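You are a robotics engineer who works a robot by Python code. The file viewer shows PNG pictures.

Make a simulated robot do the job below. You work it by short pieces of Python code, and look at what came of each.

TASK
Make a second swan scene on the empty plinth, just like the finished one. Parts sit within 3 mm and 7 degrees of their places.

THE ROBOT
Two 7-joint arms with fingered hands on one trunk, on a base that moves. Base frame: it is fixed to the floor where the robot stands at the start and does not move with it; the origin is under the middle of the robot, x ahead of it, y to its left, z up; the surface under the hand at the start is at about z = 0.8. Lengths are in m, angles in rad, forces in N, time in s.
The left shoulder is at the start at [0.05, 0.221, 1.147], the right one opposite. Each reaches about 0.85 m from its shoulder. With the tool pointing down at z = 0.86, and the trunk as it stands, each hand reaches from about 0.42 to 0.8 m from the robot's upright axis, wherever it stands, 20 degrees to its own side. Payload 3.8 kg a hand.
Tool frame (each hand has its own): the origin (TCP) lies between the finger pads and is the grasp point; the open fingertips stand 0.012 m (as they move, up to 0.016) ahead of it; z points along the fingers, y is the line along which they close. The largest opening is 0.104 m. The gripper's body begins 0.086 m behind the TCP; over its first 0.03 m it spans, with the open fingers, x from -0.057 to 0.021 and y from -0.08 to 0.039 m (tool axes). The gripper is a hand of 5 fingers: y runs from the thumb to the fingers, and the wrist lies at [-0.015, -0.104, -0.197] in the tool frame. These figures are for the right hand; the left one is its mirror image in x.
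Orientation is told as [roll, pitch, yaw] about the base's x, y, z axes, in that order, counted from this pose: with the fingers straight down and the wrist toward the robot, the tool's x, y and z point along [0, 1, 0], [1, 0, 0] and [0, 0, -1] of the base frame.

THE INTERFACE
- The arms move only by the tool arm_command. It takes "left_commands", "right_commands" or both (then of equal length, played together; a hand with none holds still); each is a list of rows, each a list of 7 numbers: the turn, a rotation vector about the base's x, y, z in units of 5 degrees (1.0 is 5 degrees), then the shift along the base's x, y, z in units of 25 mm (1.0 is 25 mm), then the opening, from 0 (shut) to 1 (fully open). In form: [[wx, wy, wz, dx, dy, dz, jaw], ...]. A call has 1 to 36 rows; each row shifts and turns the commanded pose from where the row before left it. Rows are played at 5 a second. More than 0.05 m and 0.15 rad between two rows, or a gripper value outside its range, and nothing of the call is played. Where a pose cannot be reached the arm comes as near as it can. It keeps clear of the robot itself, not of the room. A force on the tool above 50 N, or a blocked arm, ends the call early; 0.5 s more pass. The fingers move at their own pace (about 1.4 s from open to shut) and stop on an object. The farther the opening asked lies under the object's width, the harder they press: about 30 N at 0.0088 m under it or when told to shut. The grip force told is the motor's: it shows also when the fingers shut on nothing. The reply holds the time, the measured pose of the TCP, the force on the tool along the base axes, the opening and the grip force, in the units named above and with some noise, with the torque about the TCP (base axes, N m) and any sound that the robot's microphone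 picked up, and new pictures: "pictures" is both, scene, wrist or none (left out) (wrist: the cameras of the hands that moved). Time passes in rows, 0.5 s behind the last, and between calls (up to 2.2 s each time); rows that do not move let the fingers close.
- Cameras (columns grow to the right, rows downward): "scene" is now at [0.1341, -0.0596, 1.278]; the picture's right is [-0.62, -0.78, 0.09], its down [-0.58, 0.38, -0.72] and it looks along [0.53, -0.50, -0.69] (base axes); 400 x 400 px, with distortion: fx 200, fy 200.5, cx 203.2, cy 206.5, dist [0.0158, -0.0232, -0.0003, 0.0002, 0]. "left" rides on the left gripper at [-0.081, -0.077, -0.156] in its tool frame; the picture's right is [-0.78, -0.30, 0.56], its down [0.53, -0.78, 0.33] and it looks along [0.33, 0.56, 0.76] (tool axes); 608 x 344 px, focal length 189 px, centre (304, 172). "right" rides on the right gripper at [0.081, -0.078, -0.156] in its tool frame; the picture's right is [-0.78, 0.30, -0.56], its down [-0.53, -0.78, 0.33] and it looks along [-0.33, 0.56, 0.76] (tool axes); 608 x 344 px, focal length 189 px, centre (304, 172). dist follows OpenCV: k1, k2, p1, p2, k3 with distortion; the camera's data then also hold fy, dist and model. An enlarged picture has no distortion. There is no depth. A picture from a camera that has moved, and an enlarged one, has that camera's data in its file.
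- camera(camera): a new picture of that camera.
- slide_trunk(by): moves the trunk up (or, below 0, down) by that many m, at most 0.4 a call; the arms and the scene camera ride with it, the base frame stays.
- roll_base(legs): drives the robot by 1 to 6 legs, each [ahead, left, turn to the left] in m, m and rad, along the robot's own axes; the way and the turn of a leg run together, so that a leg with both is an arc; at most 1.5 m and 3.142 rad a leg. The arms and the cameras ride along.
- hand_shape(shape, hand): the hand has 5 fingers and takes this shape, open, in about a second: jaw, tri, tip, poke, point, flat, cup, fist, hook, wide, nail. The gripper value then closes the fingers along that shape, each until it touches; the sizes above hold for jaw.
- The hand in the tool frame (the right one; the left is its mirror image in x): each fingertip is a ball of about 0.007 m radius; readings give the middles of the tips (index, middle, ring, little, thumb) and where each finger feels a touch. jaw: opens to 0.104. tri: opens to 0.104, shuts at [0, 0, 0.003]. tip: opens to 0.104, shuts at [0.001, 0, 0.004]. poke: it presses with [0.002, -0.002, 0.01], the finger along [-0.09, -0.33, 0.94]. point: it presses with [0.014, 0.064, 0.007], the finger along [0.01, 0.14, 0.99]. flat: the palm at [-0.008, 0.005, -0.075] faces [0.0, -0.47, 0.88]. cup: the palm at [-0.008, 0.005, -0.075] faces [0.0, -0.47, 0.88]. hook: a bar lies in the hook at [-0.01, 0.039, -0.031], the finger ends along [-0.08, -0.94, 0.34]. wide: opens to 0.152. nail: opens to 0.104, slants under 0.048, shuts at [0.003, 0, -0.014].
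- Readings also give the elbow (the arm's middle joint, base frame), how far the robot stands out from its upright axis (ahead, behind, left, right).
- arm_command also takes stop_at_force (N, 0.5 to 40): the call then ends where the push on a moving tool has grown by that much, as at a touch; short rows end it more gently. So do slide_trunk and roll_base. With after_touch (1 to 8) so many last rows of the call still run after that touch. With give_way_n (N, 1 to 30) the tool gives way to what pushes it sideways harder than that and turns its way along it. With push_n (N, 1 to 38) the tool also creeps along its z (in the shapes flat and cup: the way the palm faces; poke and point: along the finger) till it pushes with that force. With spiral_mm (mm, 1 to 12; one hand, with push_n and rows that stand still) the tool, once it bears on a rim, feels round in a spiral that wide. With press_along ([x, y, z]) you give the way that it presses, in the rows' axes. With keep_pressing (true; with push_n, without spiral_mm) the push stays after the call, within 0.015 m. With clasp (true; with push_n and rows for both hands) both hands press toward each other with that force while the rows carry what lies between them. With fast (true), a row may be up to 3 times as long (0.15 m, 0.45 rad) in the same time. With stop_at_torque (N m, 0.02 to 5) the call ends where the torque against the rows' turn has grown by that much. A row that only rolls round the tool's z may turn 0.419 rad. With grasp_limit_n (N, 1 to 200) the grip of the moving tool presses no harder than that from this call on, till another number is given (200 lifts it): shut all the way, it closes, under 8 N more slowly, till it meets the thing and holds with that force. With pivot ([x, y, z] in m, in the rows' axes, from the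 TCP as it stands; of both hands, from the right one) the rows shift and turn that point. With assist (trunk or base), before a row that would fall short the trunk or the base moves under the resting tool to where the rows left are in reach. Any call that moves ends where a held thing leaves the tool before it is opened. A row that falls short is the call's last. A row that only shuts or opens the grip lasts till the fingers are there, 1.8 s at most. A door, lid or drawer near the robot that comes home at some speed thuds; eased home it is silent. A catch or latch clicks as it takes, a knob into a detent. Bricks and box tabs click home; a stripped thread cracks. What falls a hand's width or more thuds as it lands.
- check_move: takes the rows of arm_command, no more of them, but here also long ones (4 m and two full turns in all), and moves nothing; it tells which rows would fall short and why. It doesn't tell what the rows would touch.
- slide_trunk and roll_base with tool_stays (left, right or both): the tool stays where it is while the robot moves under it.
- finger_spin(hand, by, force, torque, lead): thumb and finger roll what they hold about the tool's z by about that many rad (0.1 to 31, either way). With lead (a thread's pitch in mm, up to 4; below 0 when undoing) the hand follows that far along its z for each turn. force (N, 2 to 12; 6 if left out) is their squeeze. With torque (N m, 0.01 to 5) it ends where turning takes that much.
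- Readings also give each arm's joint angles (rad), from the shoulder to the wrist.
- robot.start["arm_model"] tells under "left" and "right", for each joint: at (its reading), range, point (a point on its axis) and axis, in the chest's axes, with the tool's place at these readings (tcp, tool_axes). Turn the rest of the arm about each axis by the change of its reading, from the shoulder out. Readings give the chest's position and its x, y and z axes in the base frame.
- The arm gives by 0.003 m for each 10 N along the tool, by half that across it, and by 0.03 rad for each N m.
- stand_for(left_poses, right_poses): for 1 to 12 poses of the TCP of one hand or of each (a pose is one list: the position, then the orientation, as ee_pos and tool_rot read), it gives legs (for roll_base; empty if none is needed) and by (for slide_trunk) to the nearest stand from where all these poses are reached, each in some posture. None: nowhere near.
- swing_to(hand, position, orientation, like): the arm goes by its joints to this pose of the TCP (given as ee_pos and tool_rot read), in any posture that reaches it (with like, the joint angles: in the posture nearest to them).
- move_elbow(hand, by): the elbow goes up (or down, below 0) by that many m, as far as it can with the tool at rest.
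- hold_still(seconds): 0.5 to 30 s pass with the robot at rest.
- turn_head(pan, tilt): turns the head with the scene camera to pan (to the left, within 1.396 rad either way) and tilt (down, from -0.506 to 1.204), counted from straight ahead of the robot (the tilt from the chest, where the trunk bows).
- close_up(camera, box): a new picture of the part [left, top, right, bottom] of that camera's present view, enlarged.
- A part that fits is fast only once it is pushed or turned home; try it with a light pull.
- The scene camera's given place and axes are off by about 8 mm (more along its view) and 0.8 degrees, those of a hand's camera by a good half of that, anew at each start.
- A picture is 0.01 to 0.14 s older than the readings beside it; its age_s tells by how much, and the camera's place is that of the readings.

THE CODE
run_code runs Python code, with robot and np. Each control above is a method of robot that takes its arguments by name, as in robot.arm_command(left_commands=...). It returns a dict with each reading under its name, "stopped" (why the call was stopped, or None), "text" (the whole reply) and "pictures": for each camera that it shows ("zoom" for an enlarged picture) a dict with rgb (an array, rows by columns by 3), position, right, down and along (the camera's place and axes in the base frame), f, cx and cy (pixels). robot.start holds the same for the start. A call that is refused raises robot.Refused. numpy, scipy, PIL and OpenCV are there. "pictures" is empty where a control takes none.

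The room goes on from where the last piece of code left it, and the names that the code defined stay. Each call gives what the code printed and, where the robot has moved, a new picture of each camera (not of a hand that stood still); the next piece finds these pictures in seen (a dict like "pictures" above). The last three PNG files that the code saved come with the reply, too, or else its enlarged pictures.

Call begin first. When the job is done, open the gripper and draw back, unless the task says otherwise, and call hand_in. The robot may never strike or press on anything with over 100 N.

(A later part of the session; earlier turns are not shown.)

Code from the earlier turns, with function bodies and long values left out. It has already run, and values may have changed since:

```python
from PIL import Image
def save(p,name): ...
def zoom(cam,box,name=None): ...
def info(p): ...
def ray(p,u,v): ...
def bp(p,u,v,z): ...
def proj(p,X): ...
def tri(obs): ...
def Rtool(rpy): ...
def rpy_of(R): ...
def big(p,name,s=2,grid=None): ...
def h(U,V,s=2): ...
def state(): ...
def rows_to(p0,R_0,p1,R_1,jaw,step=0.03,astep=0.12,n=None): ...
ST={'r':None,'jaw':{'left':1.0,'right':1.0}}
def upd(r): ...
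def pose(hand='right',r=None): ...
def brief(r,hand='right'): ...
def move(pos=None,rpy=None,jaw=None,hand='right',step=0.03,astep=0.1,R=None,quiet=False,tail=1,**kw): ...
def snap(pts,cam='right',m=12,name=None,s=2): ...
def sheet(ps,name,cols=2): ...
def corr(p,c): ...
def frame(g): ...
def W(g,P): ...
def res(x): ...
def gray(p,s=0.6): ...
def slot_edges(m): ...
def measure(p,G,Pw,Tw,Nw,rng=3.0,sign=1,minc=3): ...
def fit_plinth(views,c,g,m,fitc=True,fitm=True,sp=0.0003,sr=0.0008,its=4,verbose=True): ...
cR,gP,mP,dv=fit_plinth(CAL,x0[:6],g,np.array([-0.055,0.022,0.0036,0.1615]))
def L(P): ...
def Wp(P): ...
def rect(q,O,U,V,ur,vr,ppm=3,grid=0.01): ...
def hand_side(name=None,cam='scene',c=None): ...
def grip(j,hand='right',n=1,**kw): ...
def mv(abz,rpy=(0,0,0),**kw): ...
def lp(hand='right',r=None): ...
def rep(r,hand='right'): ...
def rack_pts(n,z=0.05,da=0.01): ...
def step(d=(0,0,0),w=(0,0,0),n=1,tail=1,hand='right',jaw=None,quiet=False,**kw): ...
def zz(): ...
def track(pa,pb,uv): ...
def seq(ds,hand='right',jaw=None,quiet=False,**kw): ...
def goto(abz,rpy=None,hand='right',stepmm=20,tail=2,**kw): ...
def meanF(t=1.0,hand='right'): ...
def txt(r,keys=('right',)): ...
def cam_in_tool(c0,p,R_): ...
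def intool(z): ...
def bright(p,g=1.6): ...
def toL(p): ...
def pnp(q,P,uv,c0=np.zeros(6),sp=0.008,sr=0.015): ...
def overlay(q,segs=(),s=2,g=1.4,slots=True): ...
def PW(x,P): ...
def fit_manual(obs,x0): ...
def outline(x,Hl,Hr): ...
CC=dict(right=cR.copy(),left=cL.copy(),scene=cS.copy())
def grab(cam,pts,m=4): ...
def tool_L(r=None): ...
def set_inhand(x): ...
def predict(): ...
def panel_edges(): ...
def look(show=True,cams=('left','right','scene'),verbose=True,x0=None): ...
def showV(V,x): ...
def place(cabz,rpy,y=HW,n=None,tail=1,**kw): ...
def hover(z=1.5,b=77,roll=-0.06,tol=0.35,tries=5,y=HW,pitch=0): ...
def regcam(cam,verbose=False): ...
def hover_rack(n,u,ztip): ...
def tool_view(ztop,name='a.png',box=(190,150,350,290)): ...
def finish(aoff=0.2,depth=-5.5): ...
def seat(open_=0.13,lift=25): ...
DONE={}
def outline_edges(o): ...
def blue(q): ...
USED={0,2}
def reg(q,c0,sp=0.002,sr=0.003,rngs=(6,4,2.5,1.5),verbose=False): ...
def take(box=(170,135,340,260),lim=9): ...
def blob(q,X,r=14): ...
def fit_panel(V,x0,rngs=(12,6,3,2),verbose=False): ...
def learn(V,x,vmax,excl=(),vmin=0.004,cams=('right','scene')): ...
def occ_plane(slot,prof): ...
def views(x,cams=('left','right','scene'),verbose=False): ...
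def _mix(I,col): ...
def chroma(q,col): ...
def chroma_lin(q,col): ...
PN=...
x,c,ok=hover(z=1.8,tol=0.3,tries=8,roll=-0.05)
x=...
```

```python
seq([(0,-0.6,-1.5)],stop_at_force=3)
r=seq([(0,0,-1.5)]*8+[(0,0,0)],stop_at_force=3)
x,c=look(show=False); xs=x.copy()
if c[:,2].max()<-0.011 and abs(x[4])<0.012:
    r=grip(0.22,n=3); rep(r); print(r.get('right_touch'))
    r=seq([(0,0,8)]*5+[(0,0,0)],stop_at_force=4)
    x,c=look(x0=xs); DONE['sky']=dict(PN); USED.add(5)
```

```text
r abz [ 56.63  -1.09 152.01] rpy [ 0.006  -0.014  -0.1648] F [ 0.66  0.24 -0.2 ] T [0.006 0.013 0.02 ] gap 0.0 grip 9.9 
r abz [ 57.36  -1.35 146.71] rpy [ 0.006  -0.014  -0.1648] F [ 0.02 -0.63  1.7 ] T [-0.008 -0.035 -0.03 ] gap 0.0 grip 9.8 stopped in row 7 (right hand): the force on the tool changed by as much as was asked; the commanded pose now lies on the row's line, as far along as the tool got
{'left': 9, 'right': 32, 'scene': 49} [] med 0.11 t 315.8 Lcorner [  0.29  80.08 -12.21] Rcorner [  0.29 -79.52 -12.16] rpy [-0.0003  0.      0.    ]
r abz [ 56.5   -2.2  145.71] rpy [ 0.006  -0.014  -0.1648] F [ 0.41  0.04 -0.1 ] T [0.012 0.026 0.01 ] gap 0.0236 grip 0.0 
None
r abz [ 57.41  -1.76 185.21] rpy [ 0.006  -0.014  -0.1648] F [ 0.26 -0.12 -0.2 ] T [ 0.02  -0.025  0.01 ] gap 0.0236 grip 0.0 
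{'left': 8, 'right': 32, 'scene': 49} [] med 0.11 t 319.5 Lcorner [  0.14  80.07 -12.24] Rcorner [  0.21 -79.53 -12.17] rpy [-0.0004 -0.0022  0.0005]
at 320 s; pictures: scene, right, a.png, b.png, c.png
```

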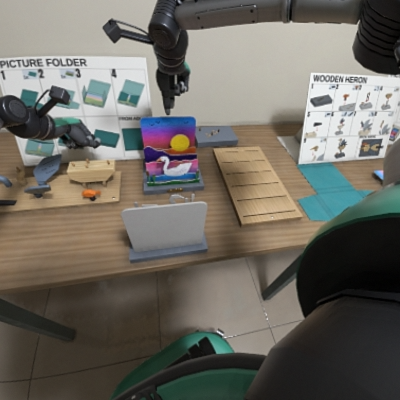

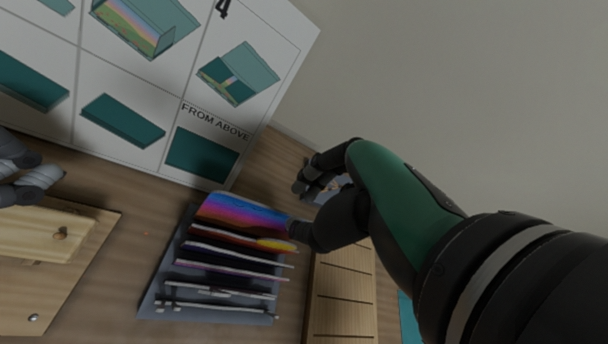

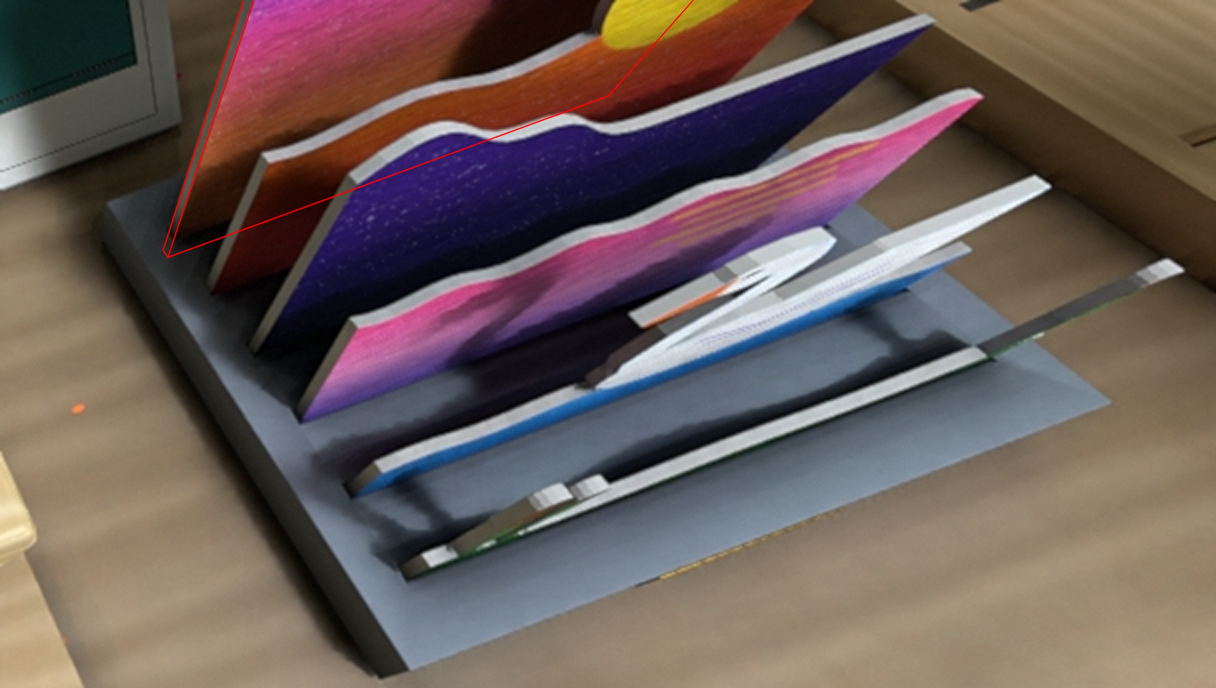

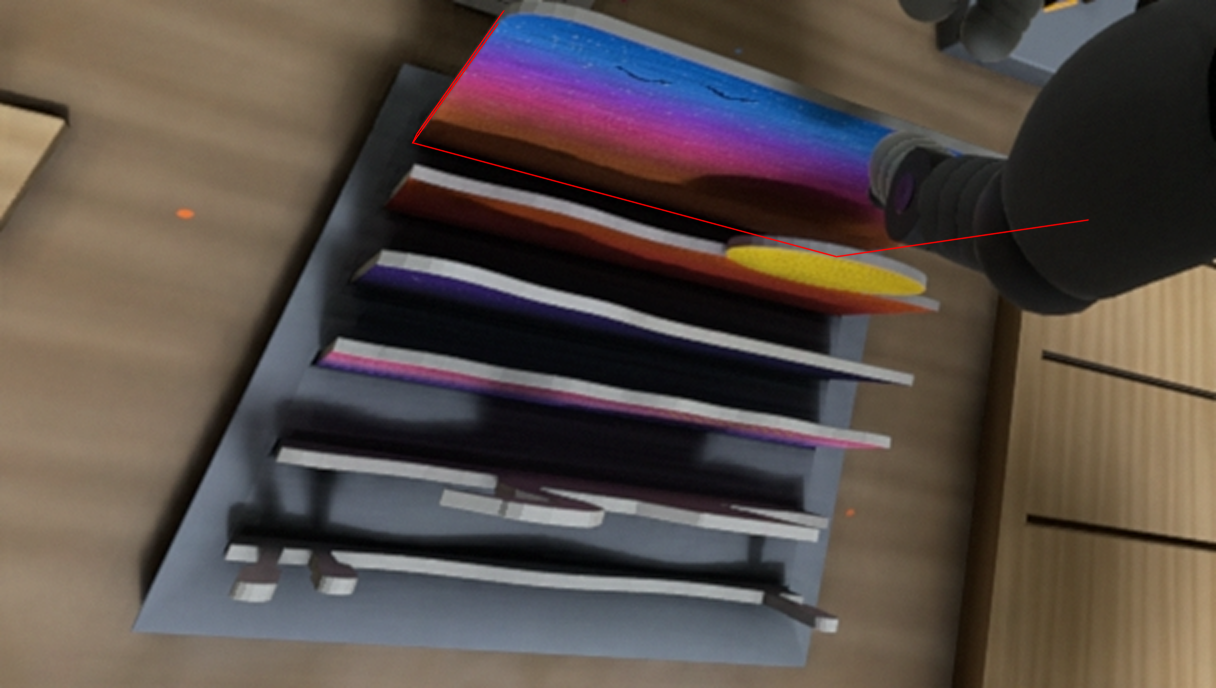

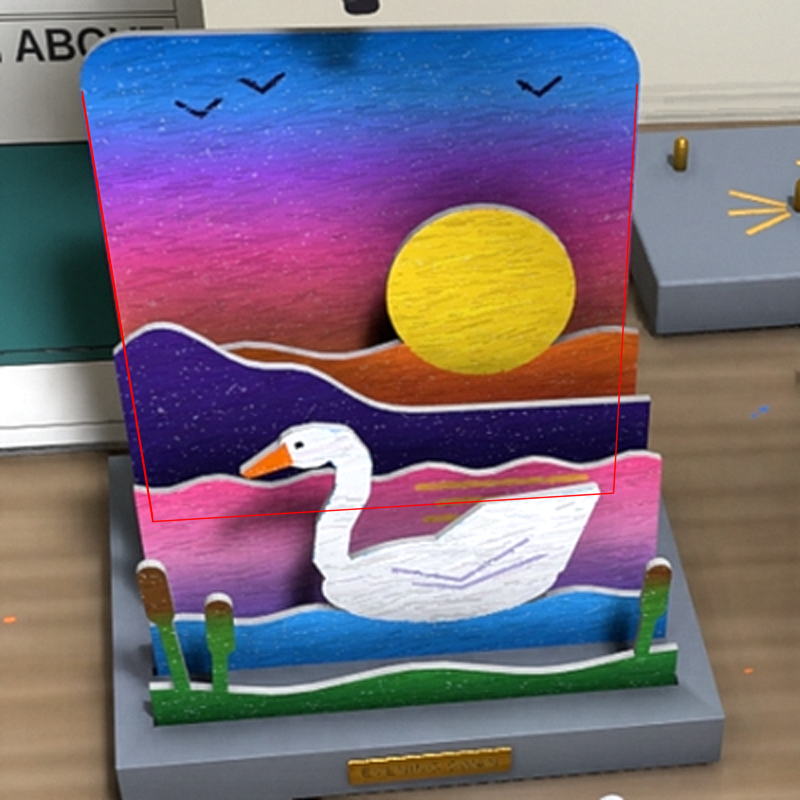

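```python
goto((57,-2,260),(0,0,-0.1),stepmm=20,tail=0)
goto((-40,-230,250),(0,0,0.5),stepmm=25,tail=2)
grip(1.0,n=2); upd(state())
V1=corr(grab('right',np.array([[a,b,z] for a in(-0.08,0.08) for b in(-0.095,0.095) for z in (0,0.09)])),cR)
q0=grab('right',np.array([[a,b,z] for a in(-0.08,0.08) for b in(-0.095,0.095) for z in (0,0.09)]))
c1=reg(q0,cR,rngs=(5,3,2,1.5),sp=0.0012,sr=0.002,verbose=True); V1=corr(q0,c1)
V2=corr(grab('right',np.array([[a,b+0.034,z] for a in(-0.29,-0.135) for b in(-0.095,0.095) for z in (0,0.09)])),c1)
Image.fromarray(overlay(V1,slots=False,g=1.6)).save('a.png'); Image.fromarray(overlay(V2,slots=False,g=1.6)).save('b.png')
# side elevations on the plane of the panels' right ends
i1=rect(V1,[0,-0.08,0],[1,0,0],[0,0,1],(-0.08,0.08),(-0.02,0.10),ppm=4)
i2=rect(V2,[-0.2148,0.0346-0.08,0],[-1,0,0],[0,0,1],(-0.08,0.08),(-0.02,0.10),ppm=4)
Image.fromarray(np.hstack([i1,i2])).save('c.png')
```

```text
r abz [ 56.28  -2.18 260.51] rpy [-0.001   0.     -0.1018] F [ 1.09 -0.66  0.1 ] T [-0.032 -0.001  0.   ] gap 0.0236 grip 0.1 
r abz [ -38.62 -229.74  250.51] rpy [-0.     -0.006   0.4992] F [-0.27  0.44  0.1 ] T [0.014 0.048 0.01 ] gap 0.0236 grip 0.1 
reg n 0 72 med 0.089 dc [ 0.9  0.8 -0.2 -1.6  0.4  0.2]
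at 333 s; pictures: scene, right, a.png, b.png, c.png
```

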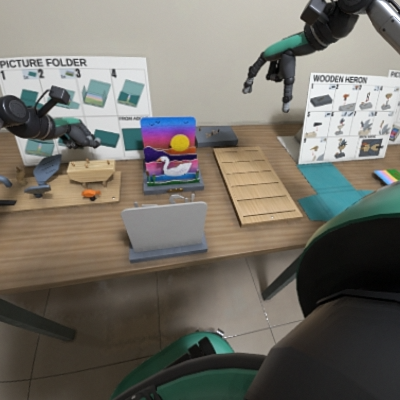

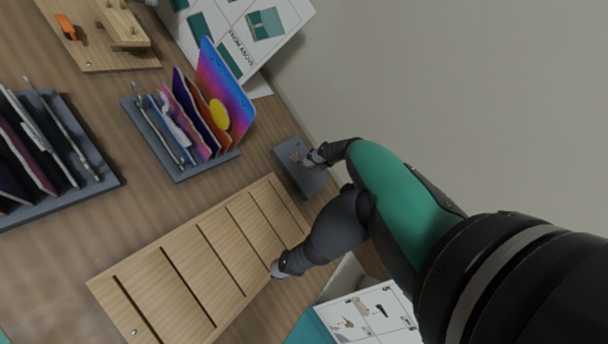

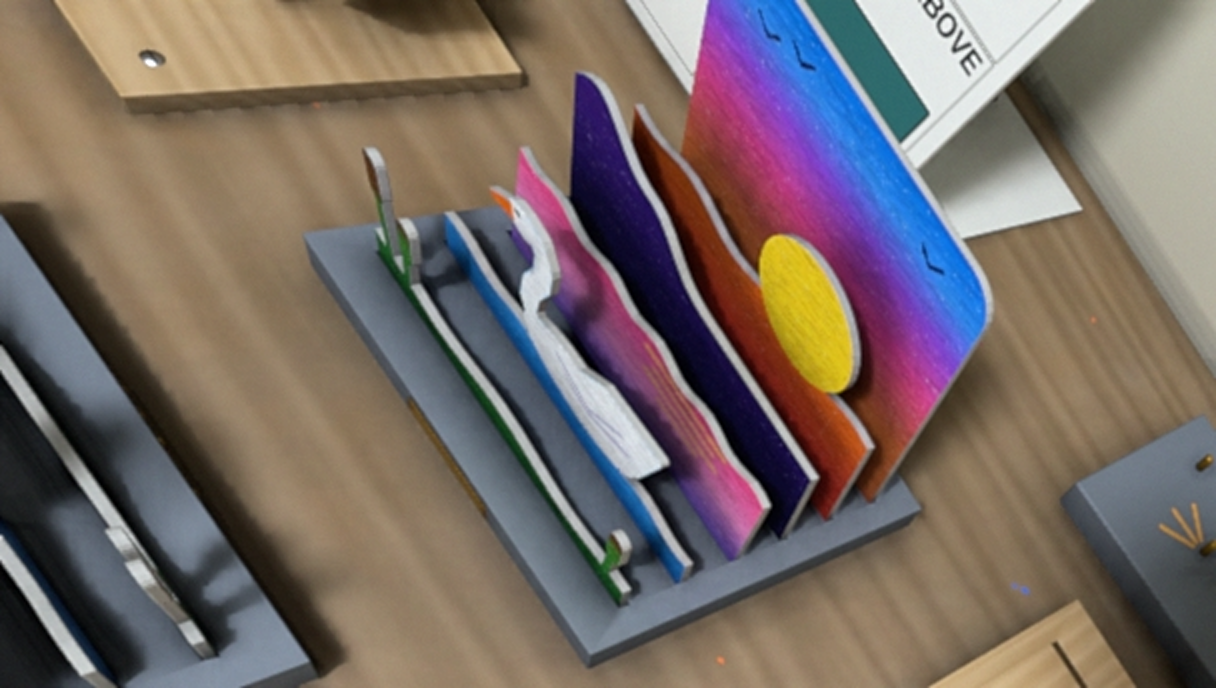

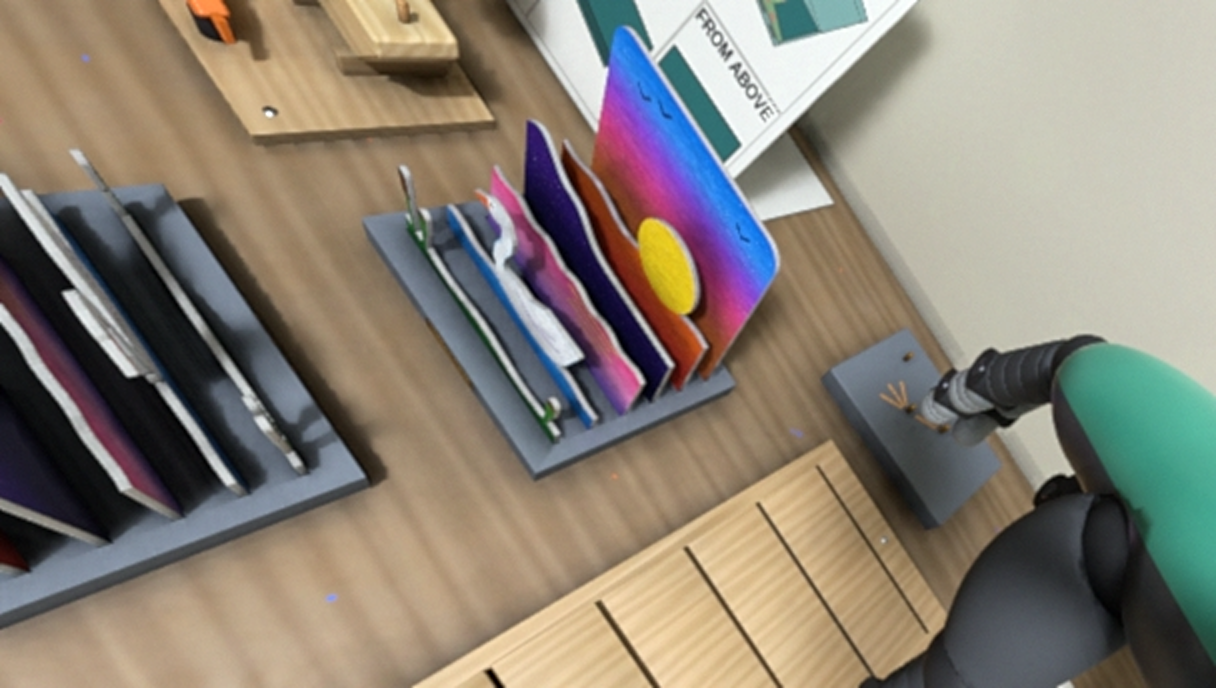

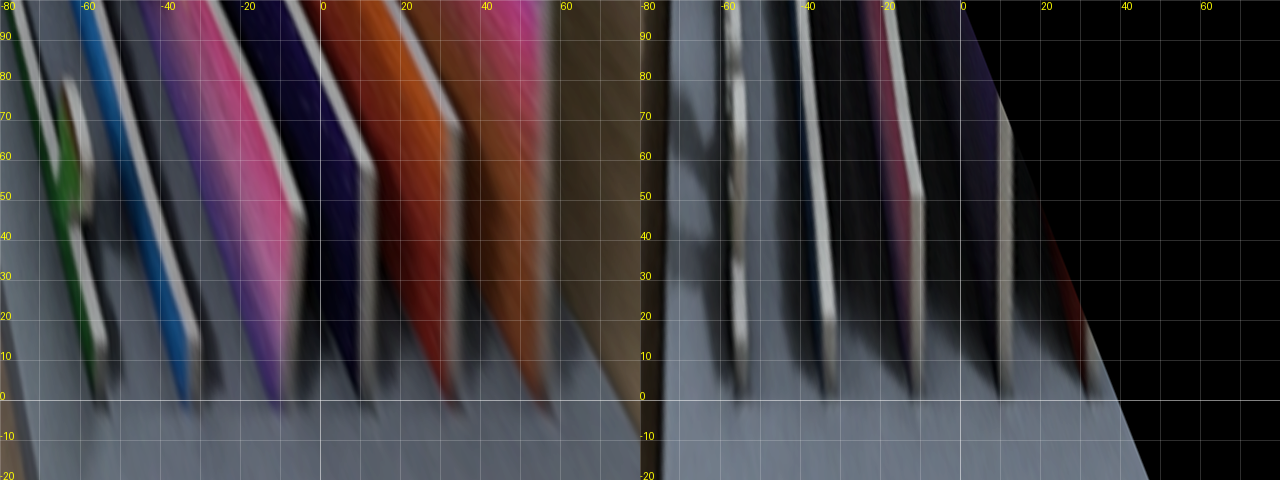

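```python
goto((-70,-200,220),(0,0,0),stepmm=20,tail=1)
r=upd(robot.hand_shape(shape='point',hand='right')); txt(r)
p,R_=pose()
zl_=corr(toL(zoom('left',[400,0,608,200])),CC['left'])
z=snap(np.array([p+R_@np.array([x_,y,z_]) for x_ in(-0.07,0.04) for y in(-0.08,0.09) for z_ in (-0.14,0.02)]),cam='scene',m=3,name='a.png')
big(zl_,'b.png')
```

```text
r abz [ -70.89 -199.37  220.21] rpy [ 0.002   0.003  -0.0008] F [-0.19 -0.07  0.6 ] T [ 0.016 -0.015 -0.02 ] gap 0.0949 grip 0.0 
time_s: 338.5
right_ee_pos: [0.4567, -0.4234, 1.0389]
right_tool_rot: [0.0, 0.004, -0.349]
right_wrist_force: [-0.2, 0.0, 0.1]
right_wrist_torque: [0.0, -0.02, -0.02]
right_finger_gap: 0.0
right_grip_force: 0.1
right_shape: point
right_fingertips: [[0.0143, 0.0645, -0.0019], [-0.0102, -0.0088, -0.0531], [-0.0251, -0.0103, -0.0588], [-0.0377, -0.0111, -0.061], [0.0186, 0.0328, -0.0257]]
right_joint angles: [-0.401, 1.47, 0.871, 2.086, 1.203, -1.436, 0.766]
right_elbow: [0.0631, -0.5127, 1.1292]
at 338 s; pictures: scene, right, a.png, b.png
```

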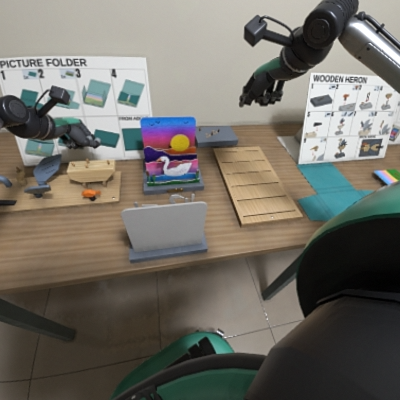

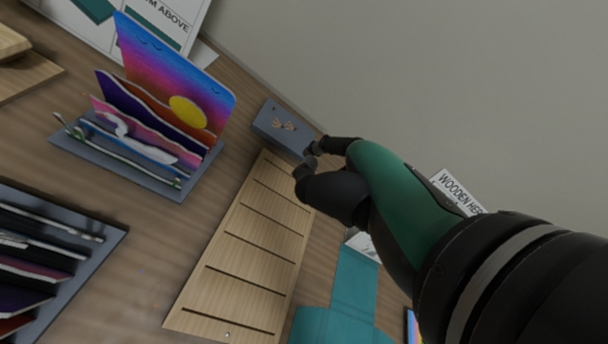

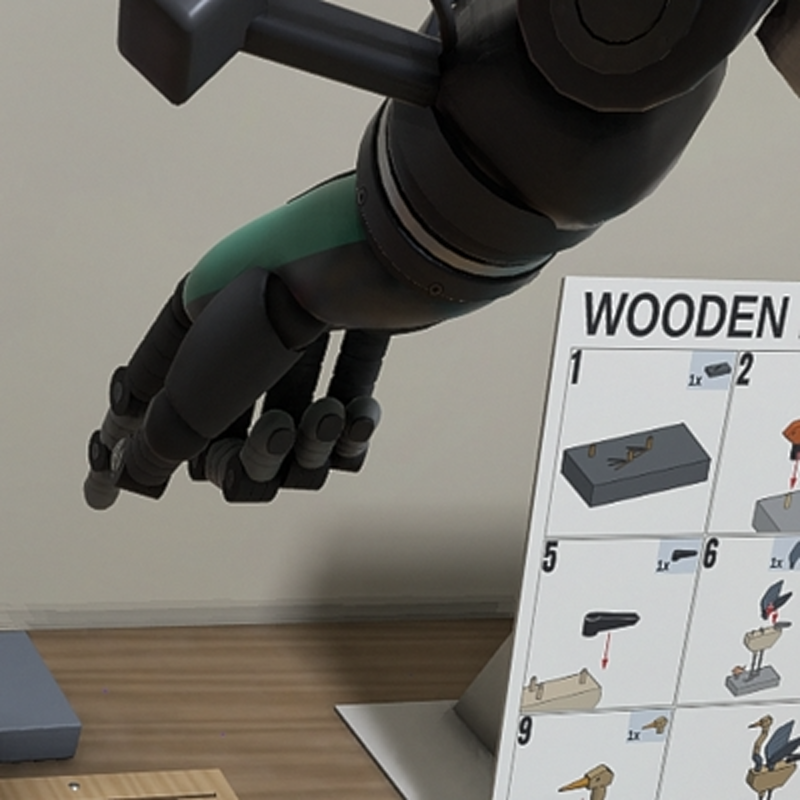

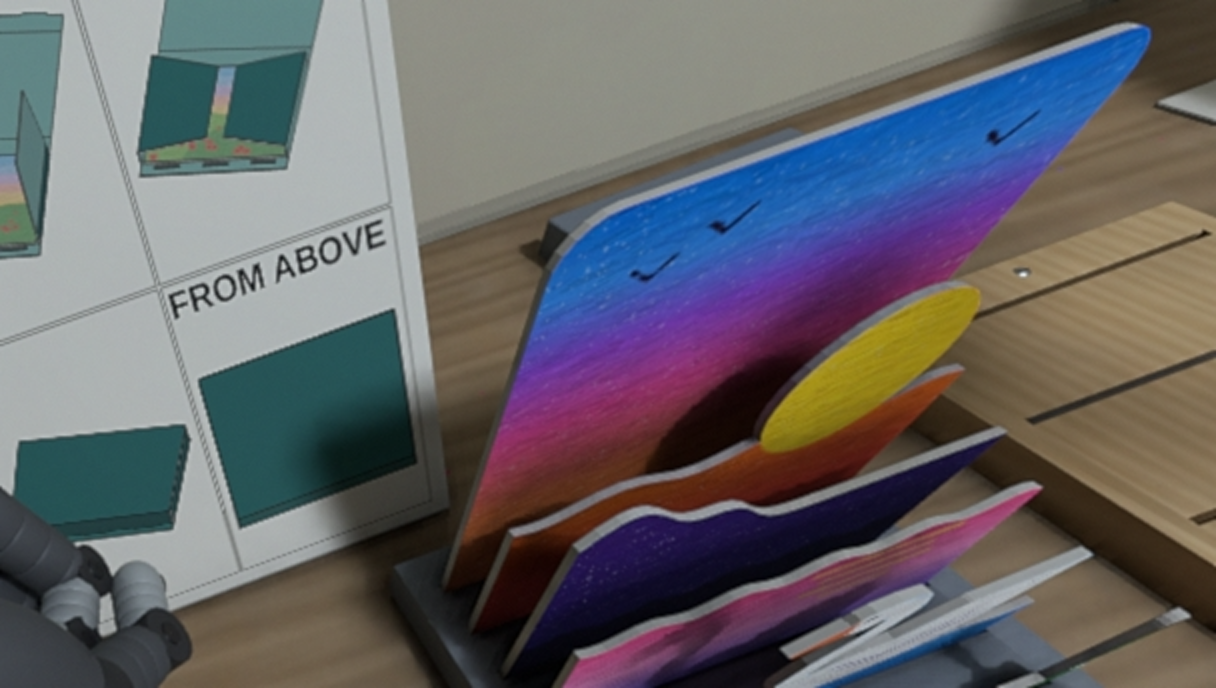

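```python
ST['jaw']['right']=1.0
goto((-71.5,-82,140),(0,0,0),stepmm=20,tail=1)
goto((-71.5,-82,72),(0,0,0),stepmm=10,stop_at_force=2.5); txt(ST['r'])
def two(names=('a.png','b.png')):
    pts=np.array([[a,b,0] for a in(-0.075,0.075) for b in(-0.093,0.093)]); O={}
    for cam,n in zip(('left','right'),names):
        q=grab(cam,pts); c=reg(q,CC[cam],rngs=(5,3,2,1.5),sp=0.0012,sr=0.002,verbose=True)
        O[cam]=corr(grab(cam,np.array([[a,b,z] for a in(-0.035,0.012) for b in(-0.085,0.085) for z in (0.0,0.065)])),c)
        segs=[([-0.0125,s*0.08,0],[-0.0125,s*0.08,0.05]) for s in(1,-1)]+[([-0.0125,0.08,0.05],[-0.0125,-0.08,0.05])]
        Image.fromarray(overlay(O[cam],segs,slots=False,g=1.5)).save(n)
    return O
O=two()
```

```text
r abz [-71.81 -82.59 139.21] rpy [0.     0.006  0.0012] F [ 0.16 -0.15  0.3 ] T [ 0.007 -0.019  0.   ] gap 0.096 grip 0.1 
r abz [-70.69 -81.87  71.41] rpy [ 0.     -0.003   0.0012] F [ 0.62 -0.84  0.1 ] T [ 0.02  -0.025  0.02 ] gap 0.096 grip 0.2 
time_s: 344.0
right_ee_pos: [0.4971, -0.3133, 0.8903]
right_tool_rot: [0.0, -0.003, -0.349]
right_wrist_force: [0.3, -1.0, 0.1]
right_mean force: [0.16, 0.44, -0.26]
right_wrist_torque: [0.01, -0.03, 0.02]
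right_finger_gap: 0.096
right_grip_force: 0.2
right_shape: point
right_fingertips: [[0.0146, 0.0618, -0.0003], [-0.0093, -0.0071, -0.0577], [-0.0248, -0.0107, -0.0637], [-0.0372, -0.01, -0.0669], [0.0184, 0.031, -0.0269]]
right_joint angles: [-0.801, 1.888, 0.705, 2.133, 0.909, -1.063, 1.428]
right_elbow: [0.1556, -0.4929, 1.1951]
right joints allow a turn about the tool's z of: [2.094, -3.665]
reg n 0 74 med 0.097 dc [ 0.2  0.1  0.2  0.1 -0.1  0.7]
reg n 0 51 med 0.093 dc [ 0.7  0.9 -0.  -0.2  0.4 -0.4]
at 344 s; pictures: scene, right, a.png, b.png
```

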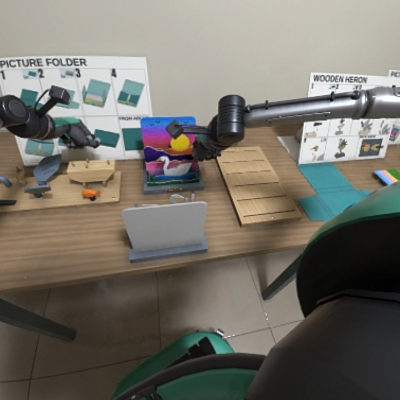

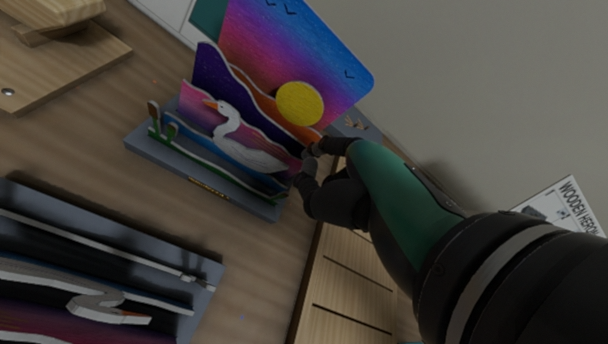

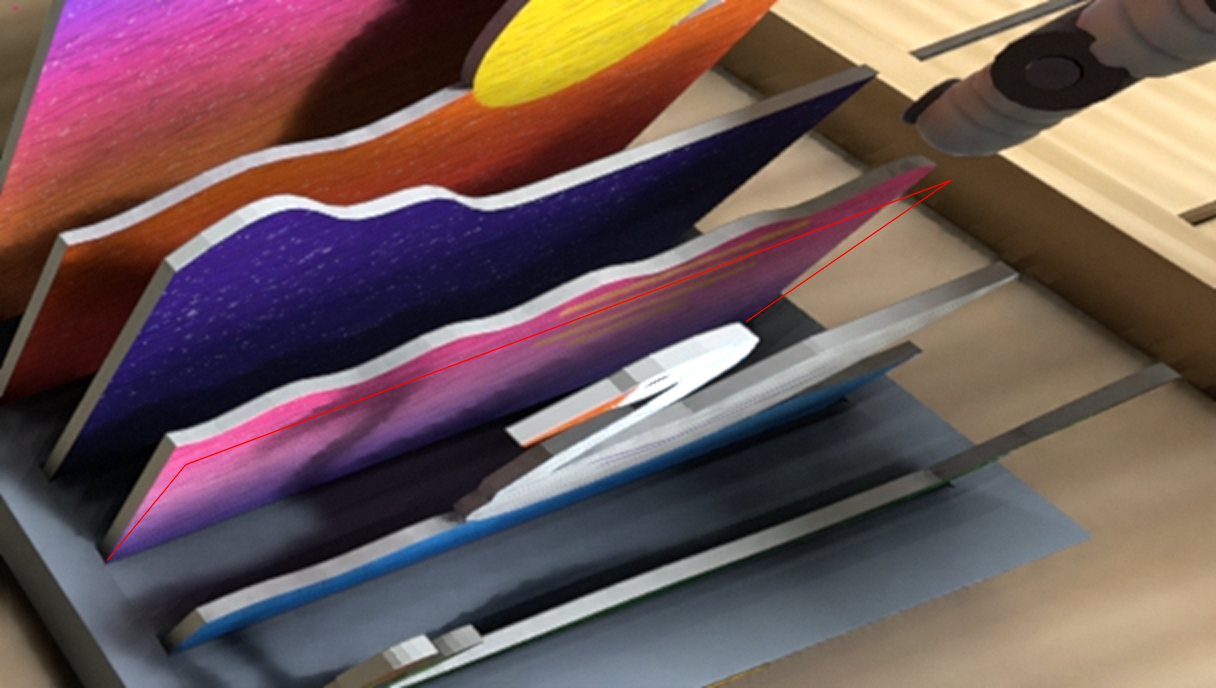

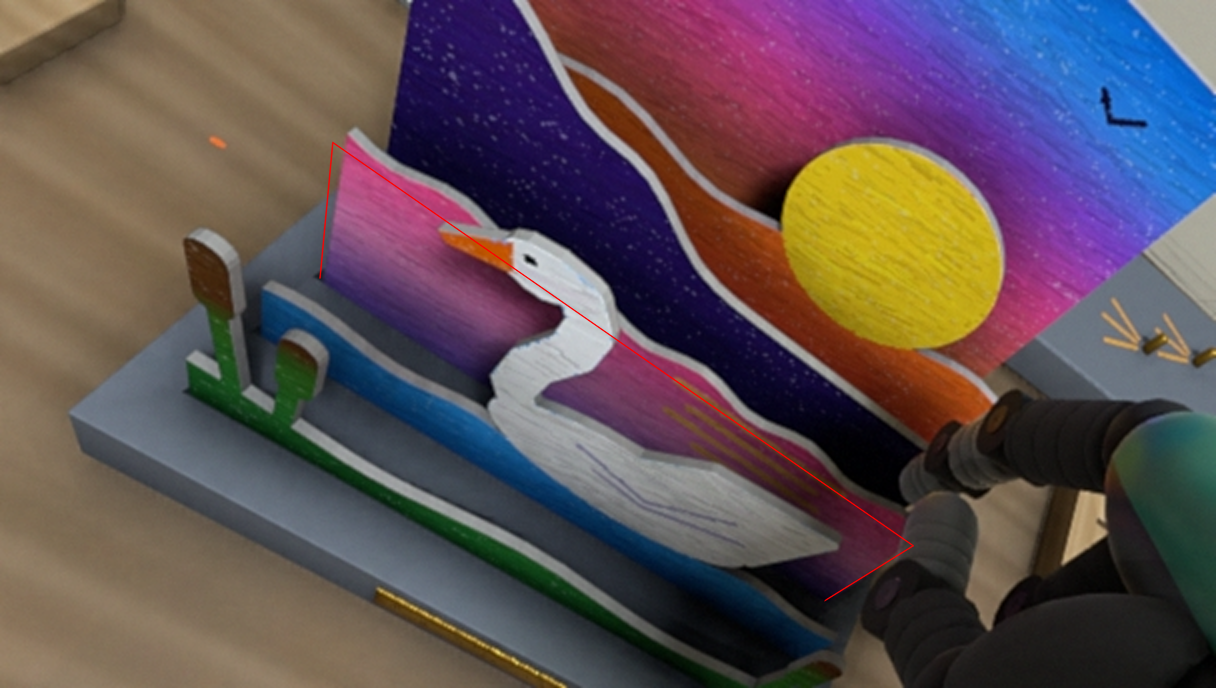

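```python
print('pink TL',tri([(O['left'],*h(177,446)),(O['right'],*h(347,140))]))
print('tip',tri([(O['left'],*h(952,120)),(O['right'],*h(924,480))]))
p,R_=tool_L(); print('tip by readings',p+R_@np.array(ST['r']['right_fingertips'][0]))
seq([(2.7,1,-3)],stop_at_force=2)
r=seq([(0,0,-1.2)]*12,stop_at_force=1.8); txt(r)
O=two()
```

```text
pink TL (array([-0.0089,  0.0789,  0.0493]), array([0.0003, 0.0003]))
tip (array([-0.0071, -0.0683,  0.0677]), array([0.0005, 0.0005]))
tip by readings [-0.0089 -0.0672  0.0719]
r abz [-68.03 -80.68  71.21] rpy [-0.002  -0.004  -0.0008] F [0.17 0.7  0.3 ] T [-0.015 -0.016  0.01 ] gap 0.096 grip 0.1 
r abz [-67.93 -79.8   58.81] rpy [-0.001  -0.009   0.0002] F [-0.38  0.18  2.7 ] T [ 0.045 -0.154  0.   ] gap 0.0 grip 0.1 stopped in row 11 (right hand): the force on the tool changed by as much as was asked; the commanded pose now lies on the row's line, as far along as the tool got
time_s: 347.4
right_ee_pos: [0.5004, -0.3123, 0.8777]
right_tool_rot: [-0.001, -0.009, -0.35]
right_wrist_force: [-0.3, 0.3, 2.7]
right_wrist_torque: [-0.01, -0.16, 0.0]
right_finger_gap: 0.0
right_grip_force: 0.1
right_shape: point
right_fingertips: [[0.0142, 0.0633, 0.0005], [-0.0093, -0.0071, -0.0577], [-0.0248, -0.0107, -0.0637], [-0.0372, -0.01, -0.0669], [0.0184, 0.031, -0.0269]]
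right_touch: [[0.0139, 0.0616, 0.0061], -, -, -, -]
right_joint angles: [-0.834, 1.916, 0.695, 2.112, 0.874, -1.031, 1.47]
right_elbow: [0.1619, -0.4869, 1.1898]
right joints allow a turn about the tool's z of: [2.094, -3.665]
stopped in row 11 (right hand): the force on the tool changed by as much as was asked; the commanded pose now lies on the row's line, as far along as the tool got
reg n 0 73 med 0.097 dc [ 0.1  0.1  0.2  0.   0.1 -0. ]
reg n 0 51 med 0.096 dc [-0.5  1.3 -0.2  0.  -0.4 -0.3]
at 347 s; pictures: scene, right, a.png, b.png
```

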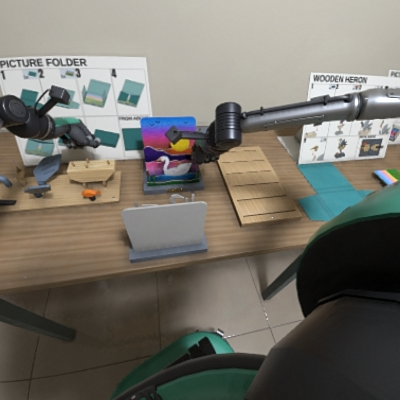

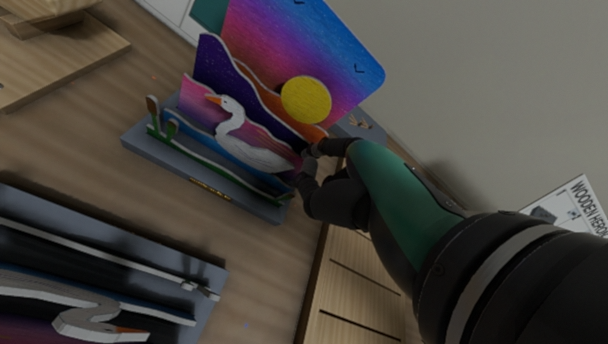

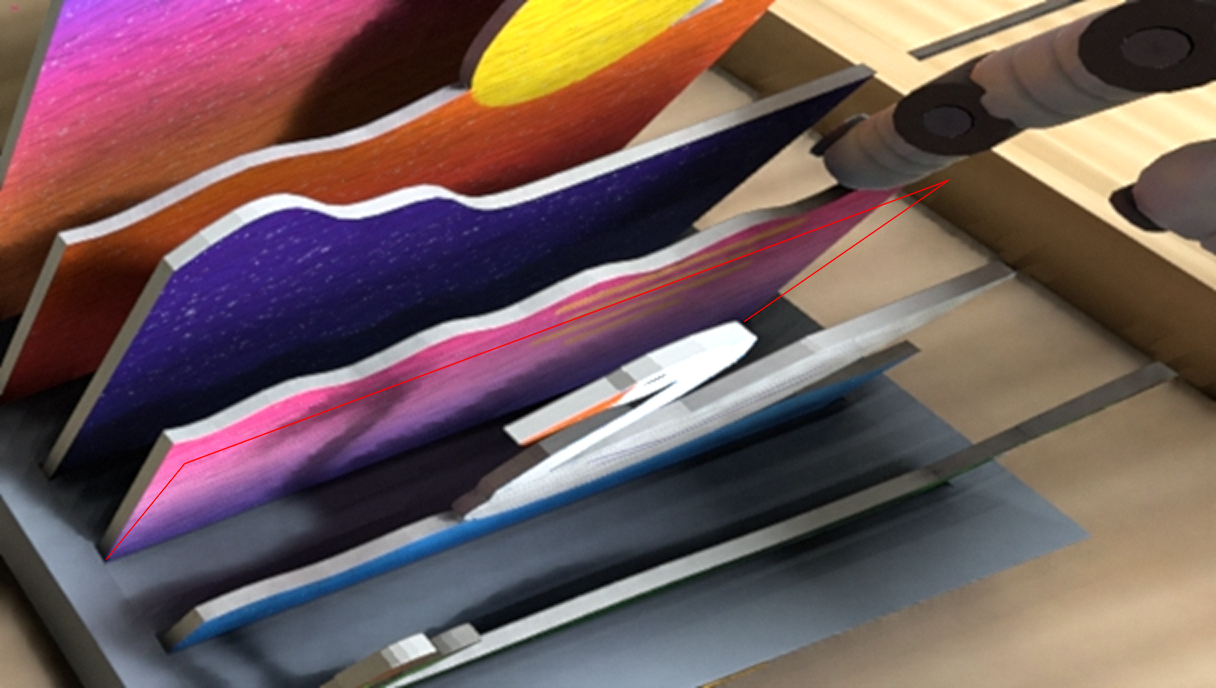

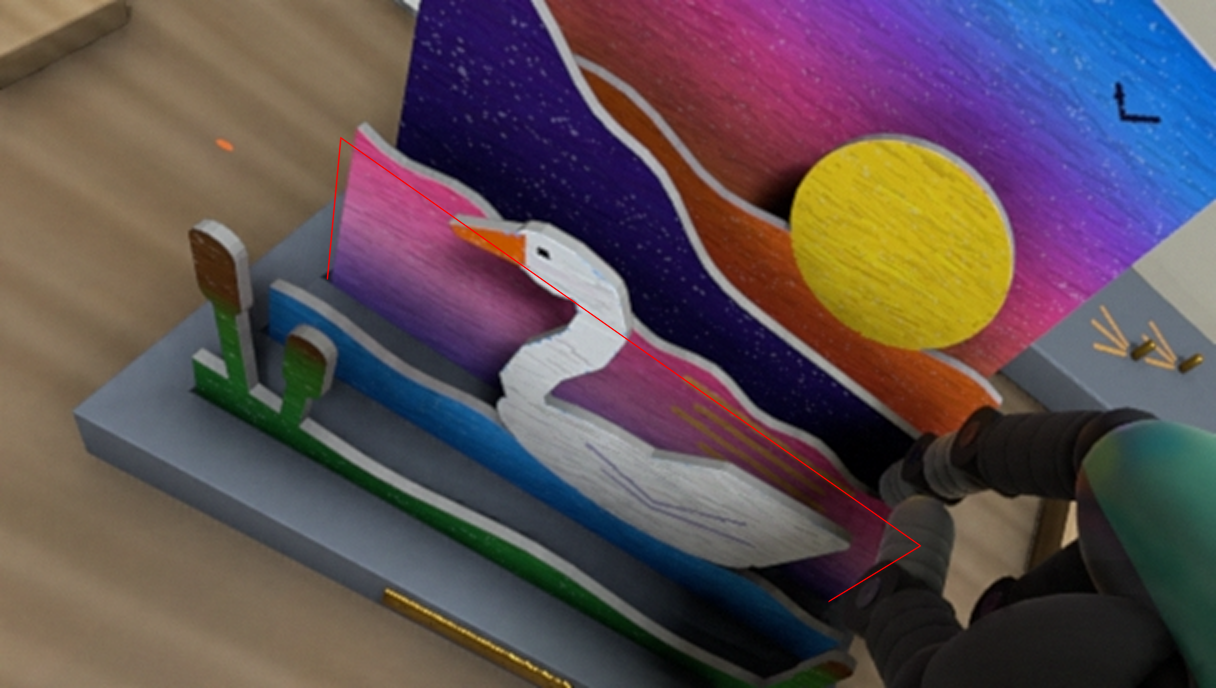

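```python
r=seq([(-1.3,0,0)]*3+[(0,0,0)]*2,stop_at_force=5); print(r.get('right_touch'))
O=two()
```

```text
r abz [-72.41 -82.39  60.21] rpy [-0.     -0.005   0.0002] F [ 0.04 -0.41  1.6 ] T [ 0.009 -0.082  0.02 ] gap 0.0 grip 0.0 
[[0.0142, 0.0627, 0.0058], None, None, None, None]
reg n 0 68 med 0.082 dc [-0.8  0.2  0.5 -0.1  3.2 -1.5]
reg n 0 50 med 0.1 dc [ 0.2 -0.6  0.6  0.2  0.2 -0.5]
at 349 s; pictures: scene, right, a.png, b.png
```

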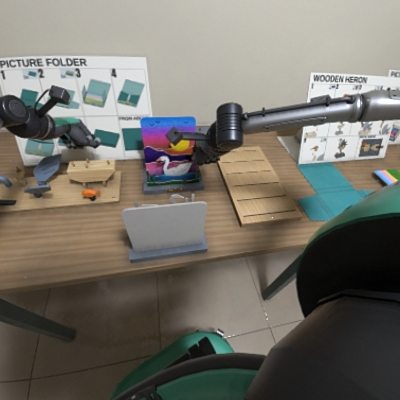

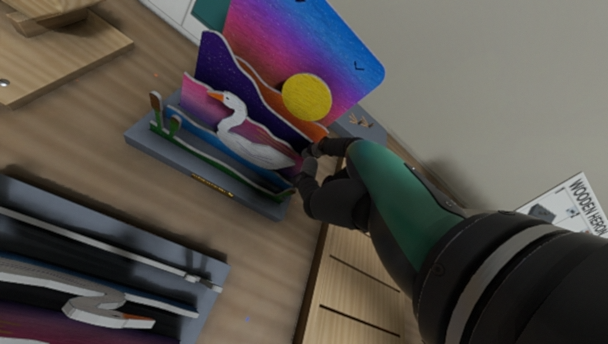

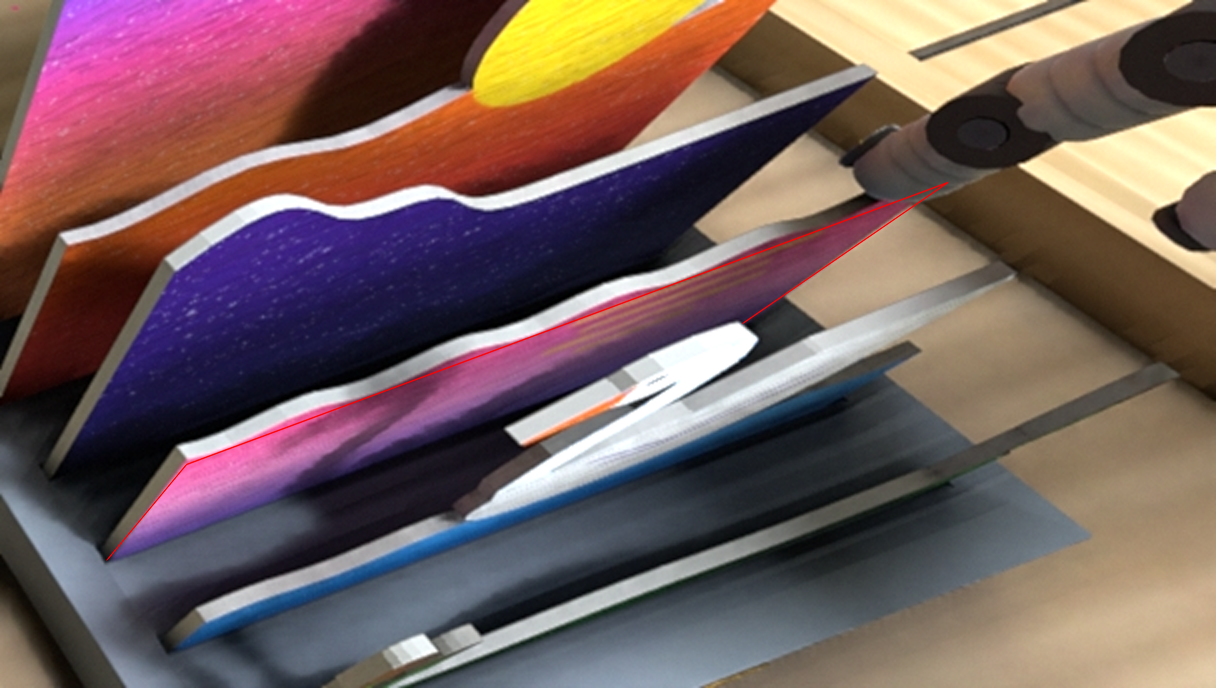

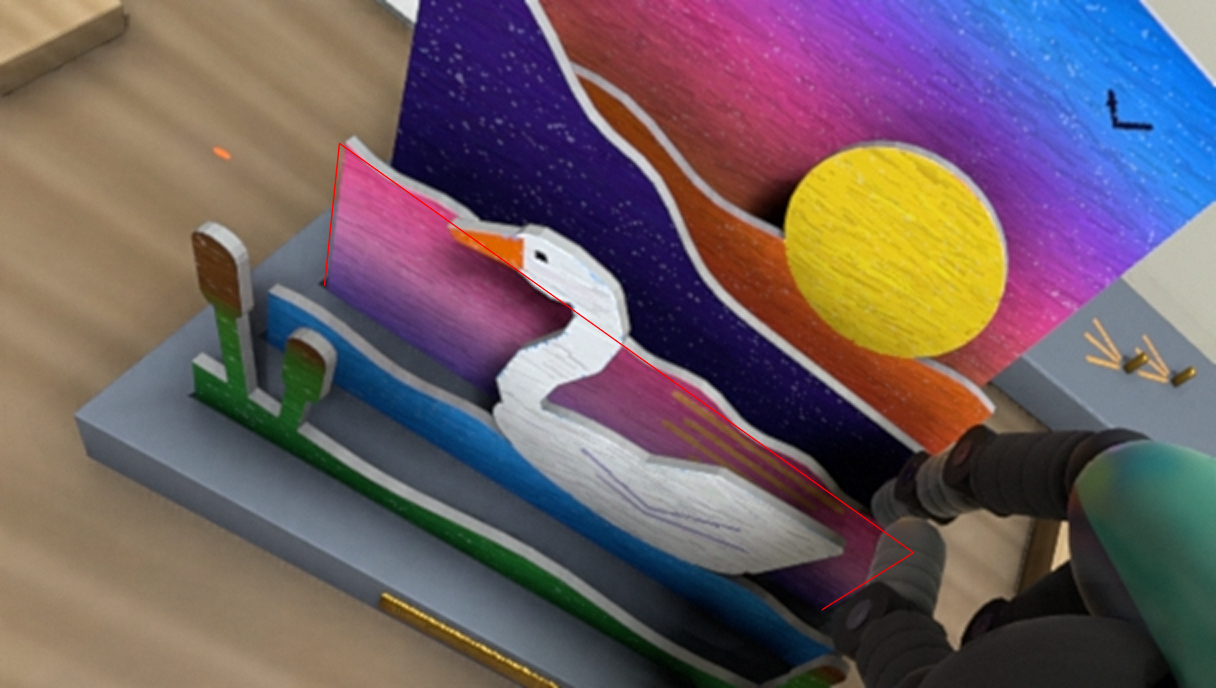

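```python
seq([(0,0,3)]*3+[(0,0,10)]*3+[(0,0,0)])
O=two(('c.png','b.png'))
goto((-80,-110,190),(0,0,0),stepmm=20,tail=0)
goto((-120,-230,250),(0,0,0.5),stepmm=25,tail=2)
upd(robot.hand_shape(shape='jaw',hand='right')); upd(robot.hold_still(seconds=3))
q0=grab('right',np.array([[a,b,z] for a in(-0.08,0.08) for b in(-0.095,0.095) for z in (0,0.09)]))
c1=reg(q0,cR,rngs=(5,3,2,1.5),sp=0.0012,sr=0.002,verbose=True)
V1=corr(grab('right',np.array([[a,-0.08,z] for a in(-0.08,0.08) for z in (-0.01,0.16)])),c1)
V2=corr(grab('right',np.array([[a,-0.046,z] for a in(-0.29,-0.135) for z in (-0.01,0.12)])),c1)
i1=rect(V1,[0,-0.0798,0],[1,0,0],[0,0,1],(-0.08,0.08),(-0.02,0.16),ppm=4)
i2=rect(V2,[-0.2148,0.0346-0.0798,0],[-1,0,0],[0,0,1],(-0.08,0.08),(-0.02,0.16),ppm=4)
Image.fromarray(np.hstack([i1,i2])).save('a.png')
```

```text
r abz [-72.73 -80.06  98.21] rpy [-0.002  -0.004   0.0002] F [0.66 1.09 0.7 ] T [ 0.003 -0.009  0.   ] gap 0.096 grip 0.1 
reg n 0 78 med 0.101 dc [0.1 0.1 0.  0.2 0.1 0.2]
reg n 0 56 med 0.095 dc [ 0.5  1.2 -0.5 -0.1  0.2 -1.1]
r abz [ -79.63 -110.15  189.51] rpy [ 0.     -0.004   0.0002] F [ 0.32  0.86 -0.7 ] T [0.009 0.003 0.03 ] gap 0.096 grip 0.0 
r abz [-119.92 -233.03  250.61] rpy [ 0.003  -0.003   0.4992] F [-0.09 -0.03 -0.7 ] T [-0.022  0.003 -0.03 ] gap 0.096 grip 0.0 
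reg n 0 73 med 0.006 dc [-0.3  0.3 -0.9 -0.7 -0.   0.2]
at 361 s; pictures: scene, right, c.png, b.png, a.png
```

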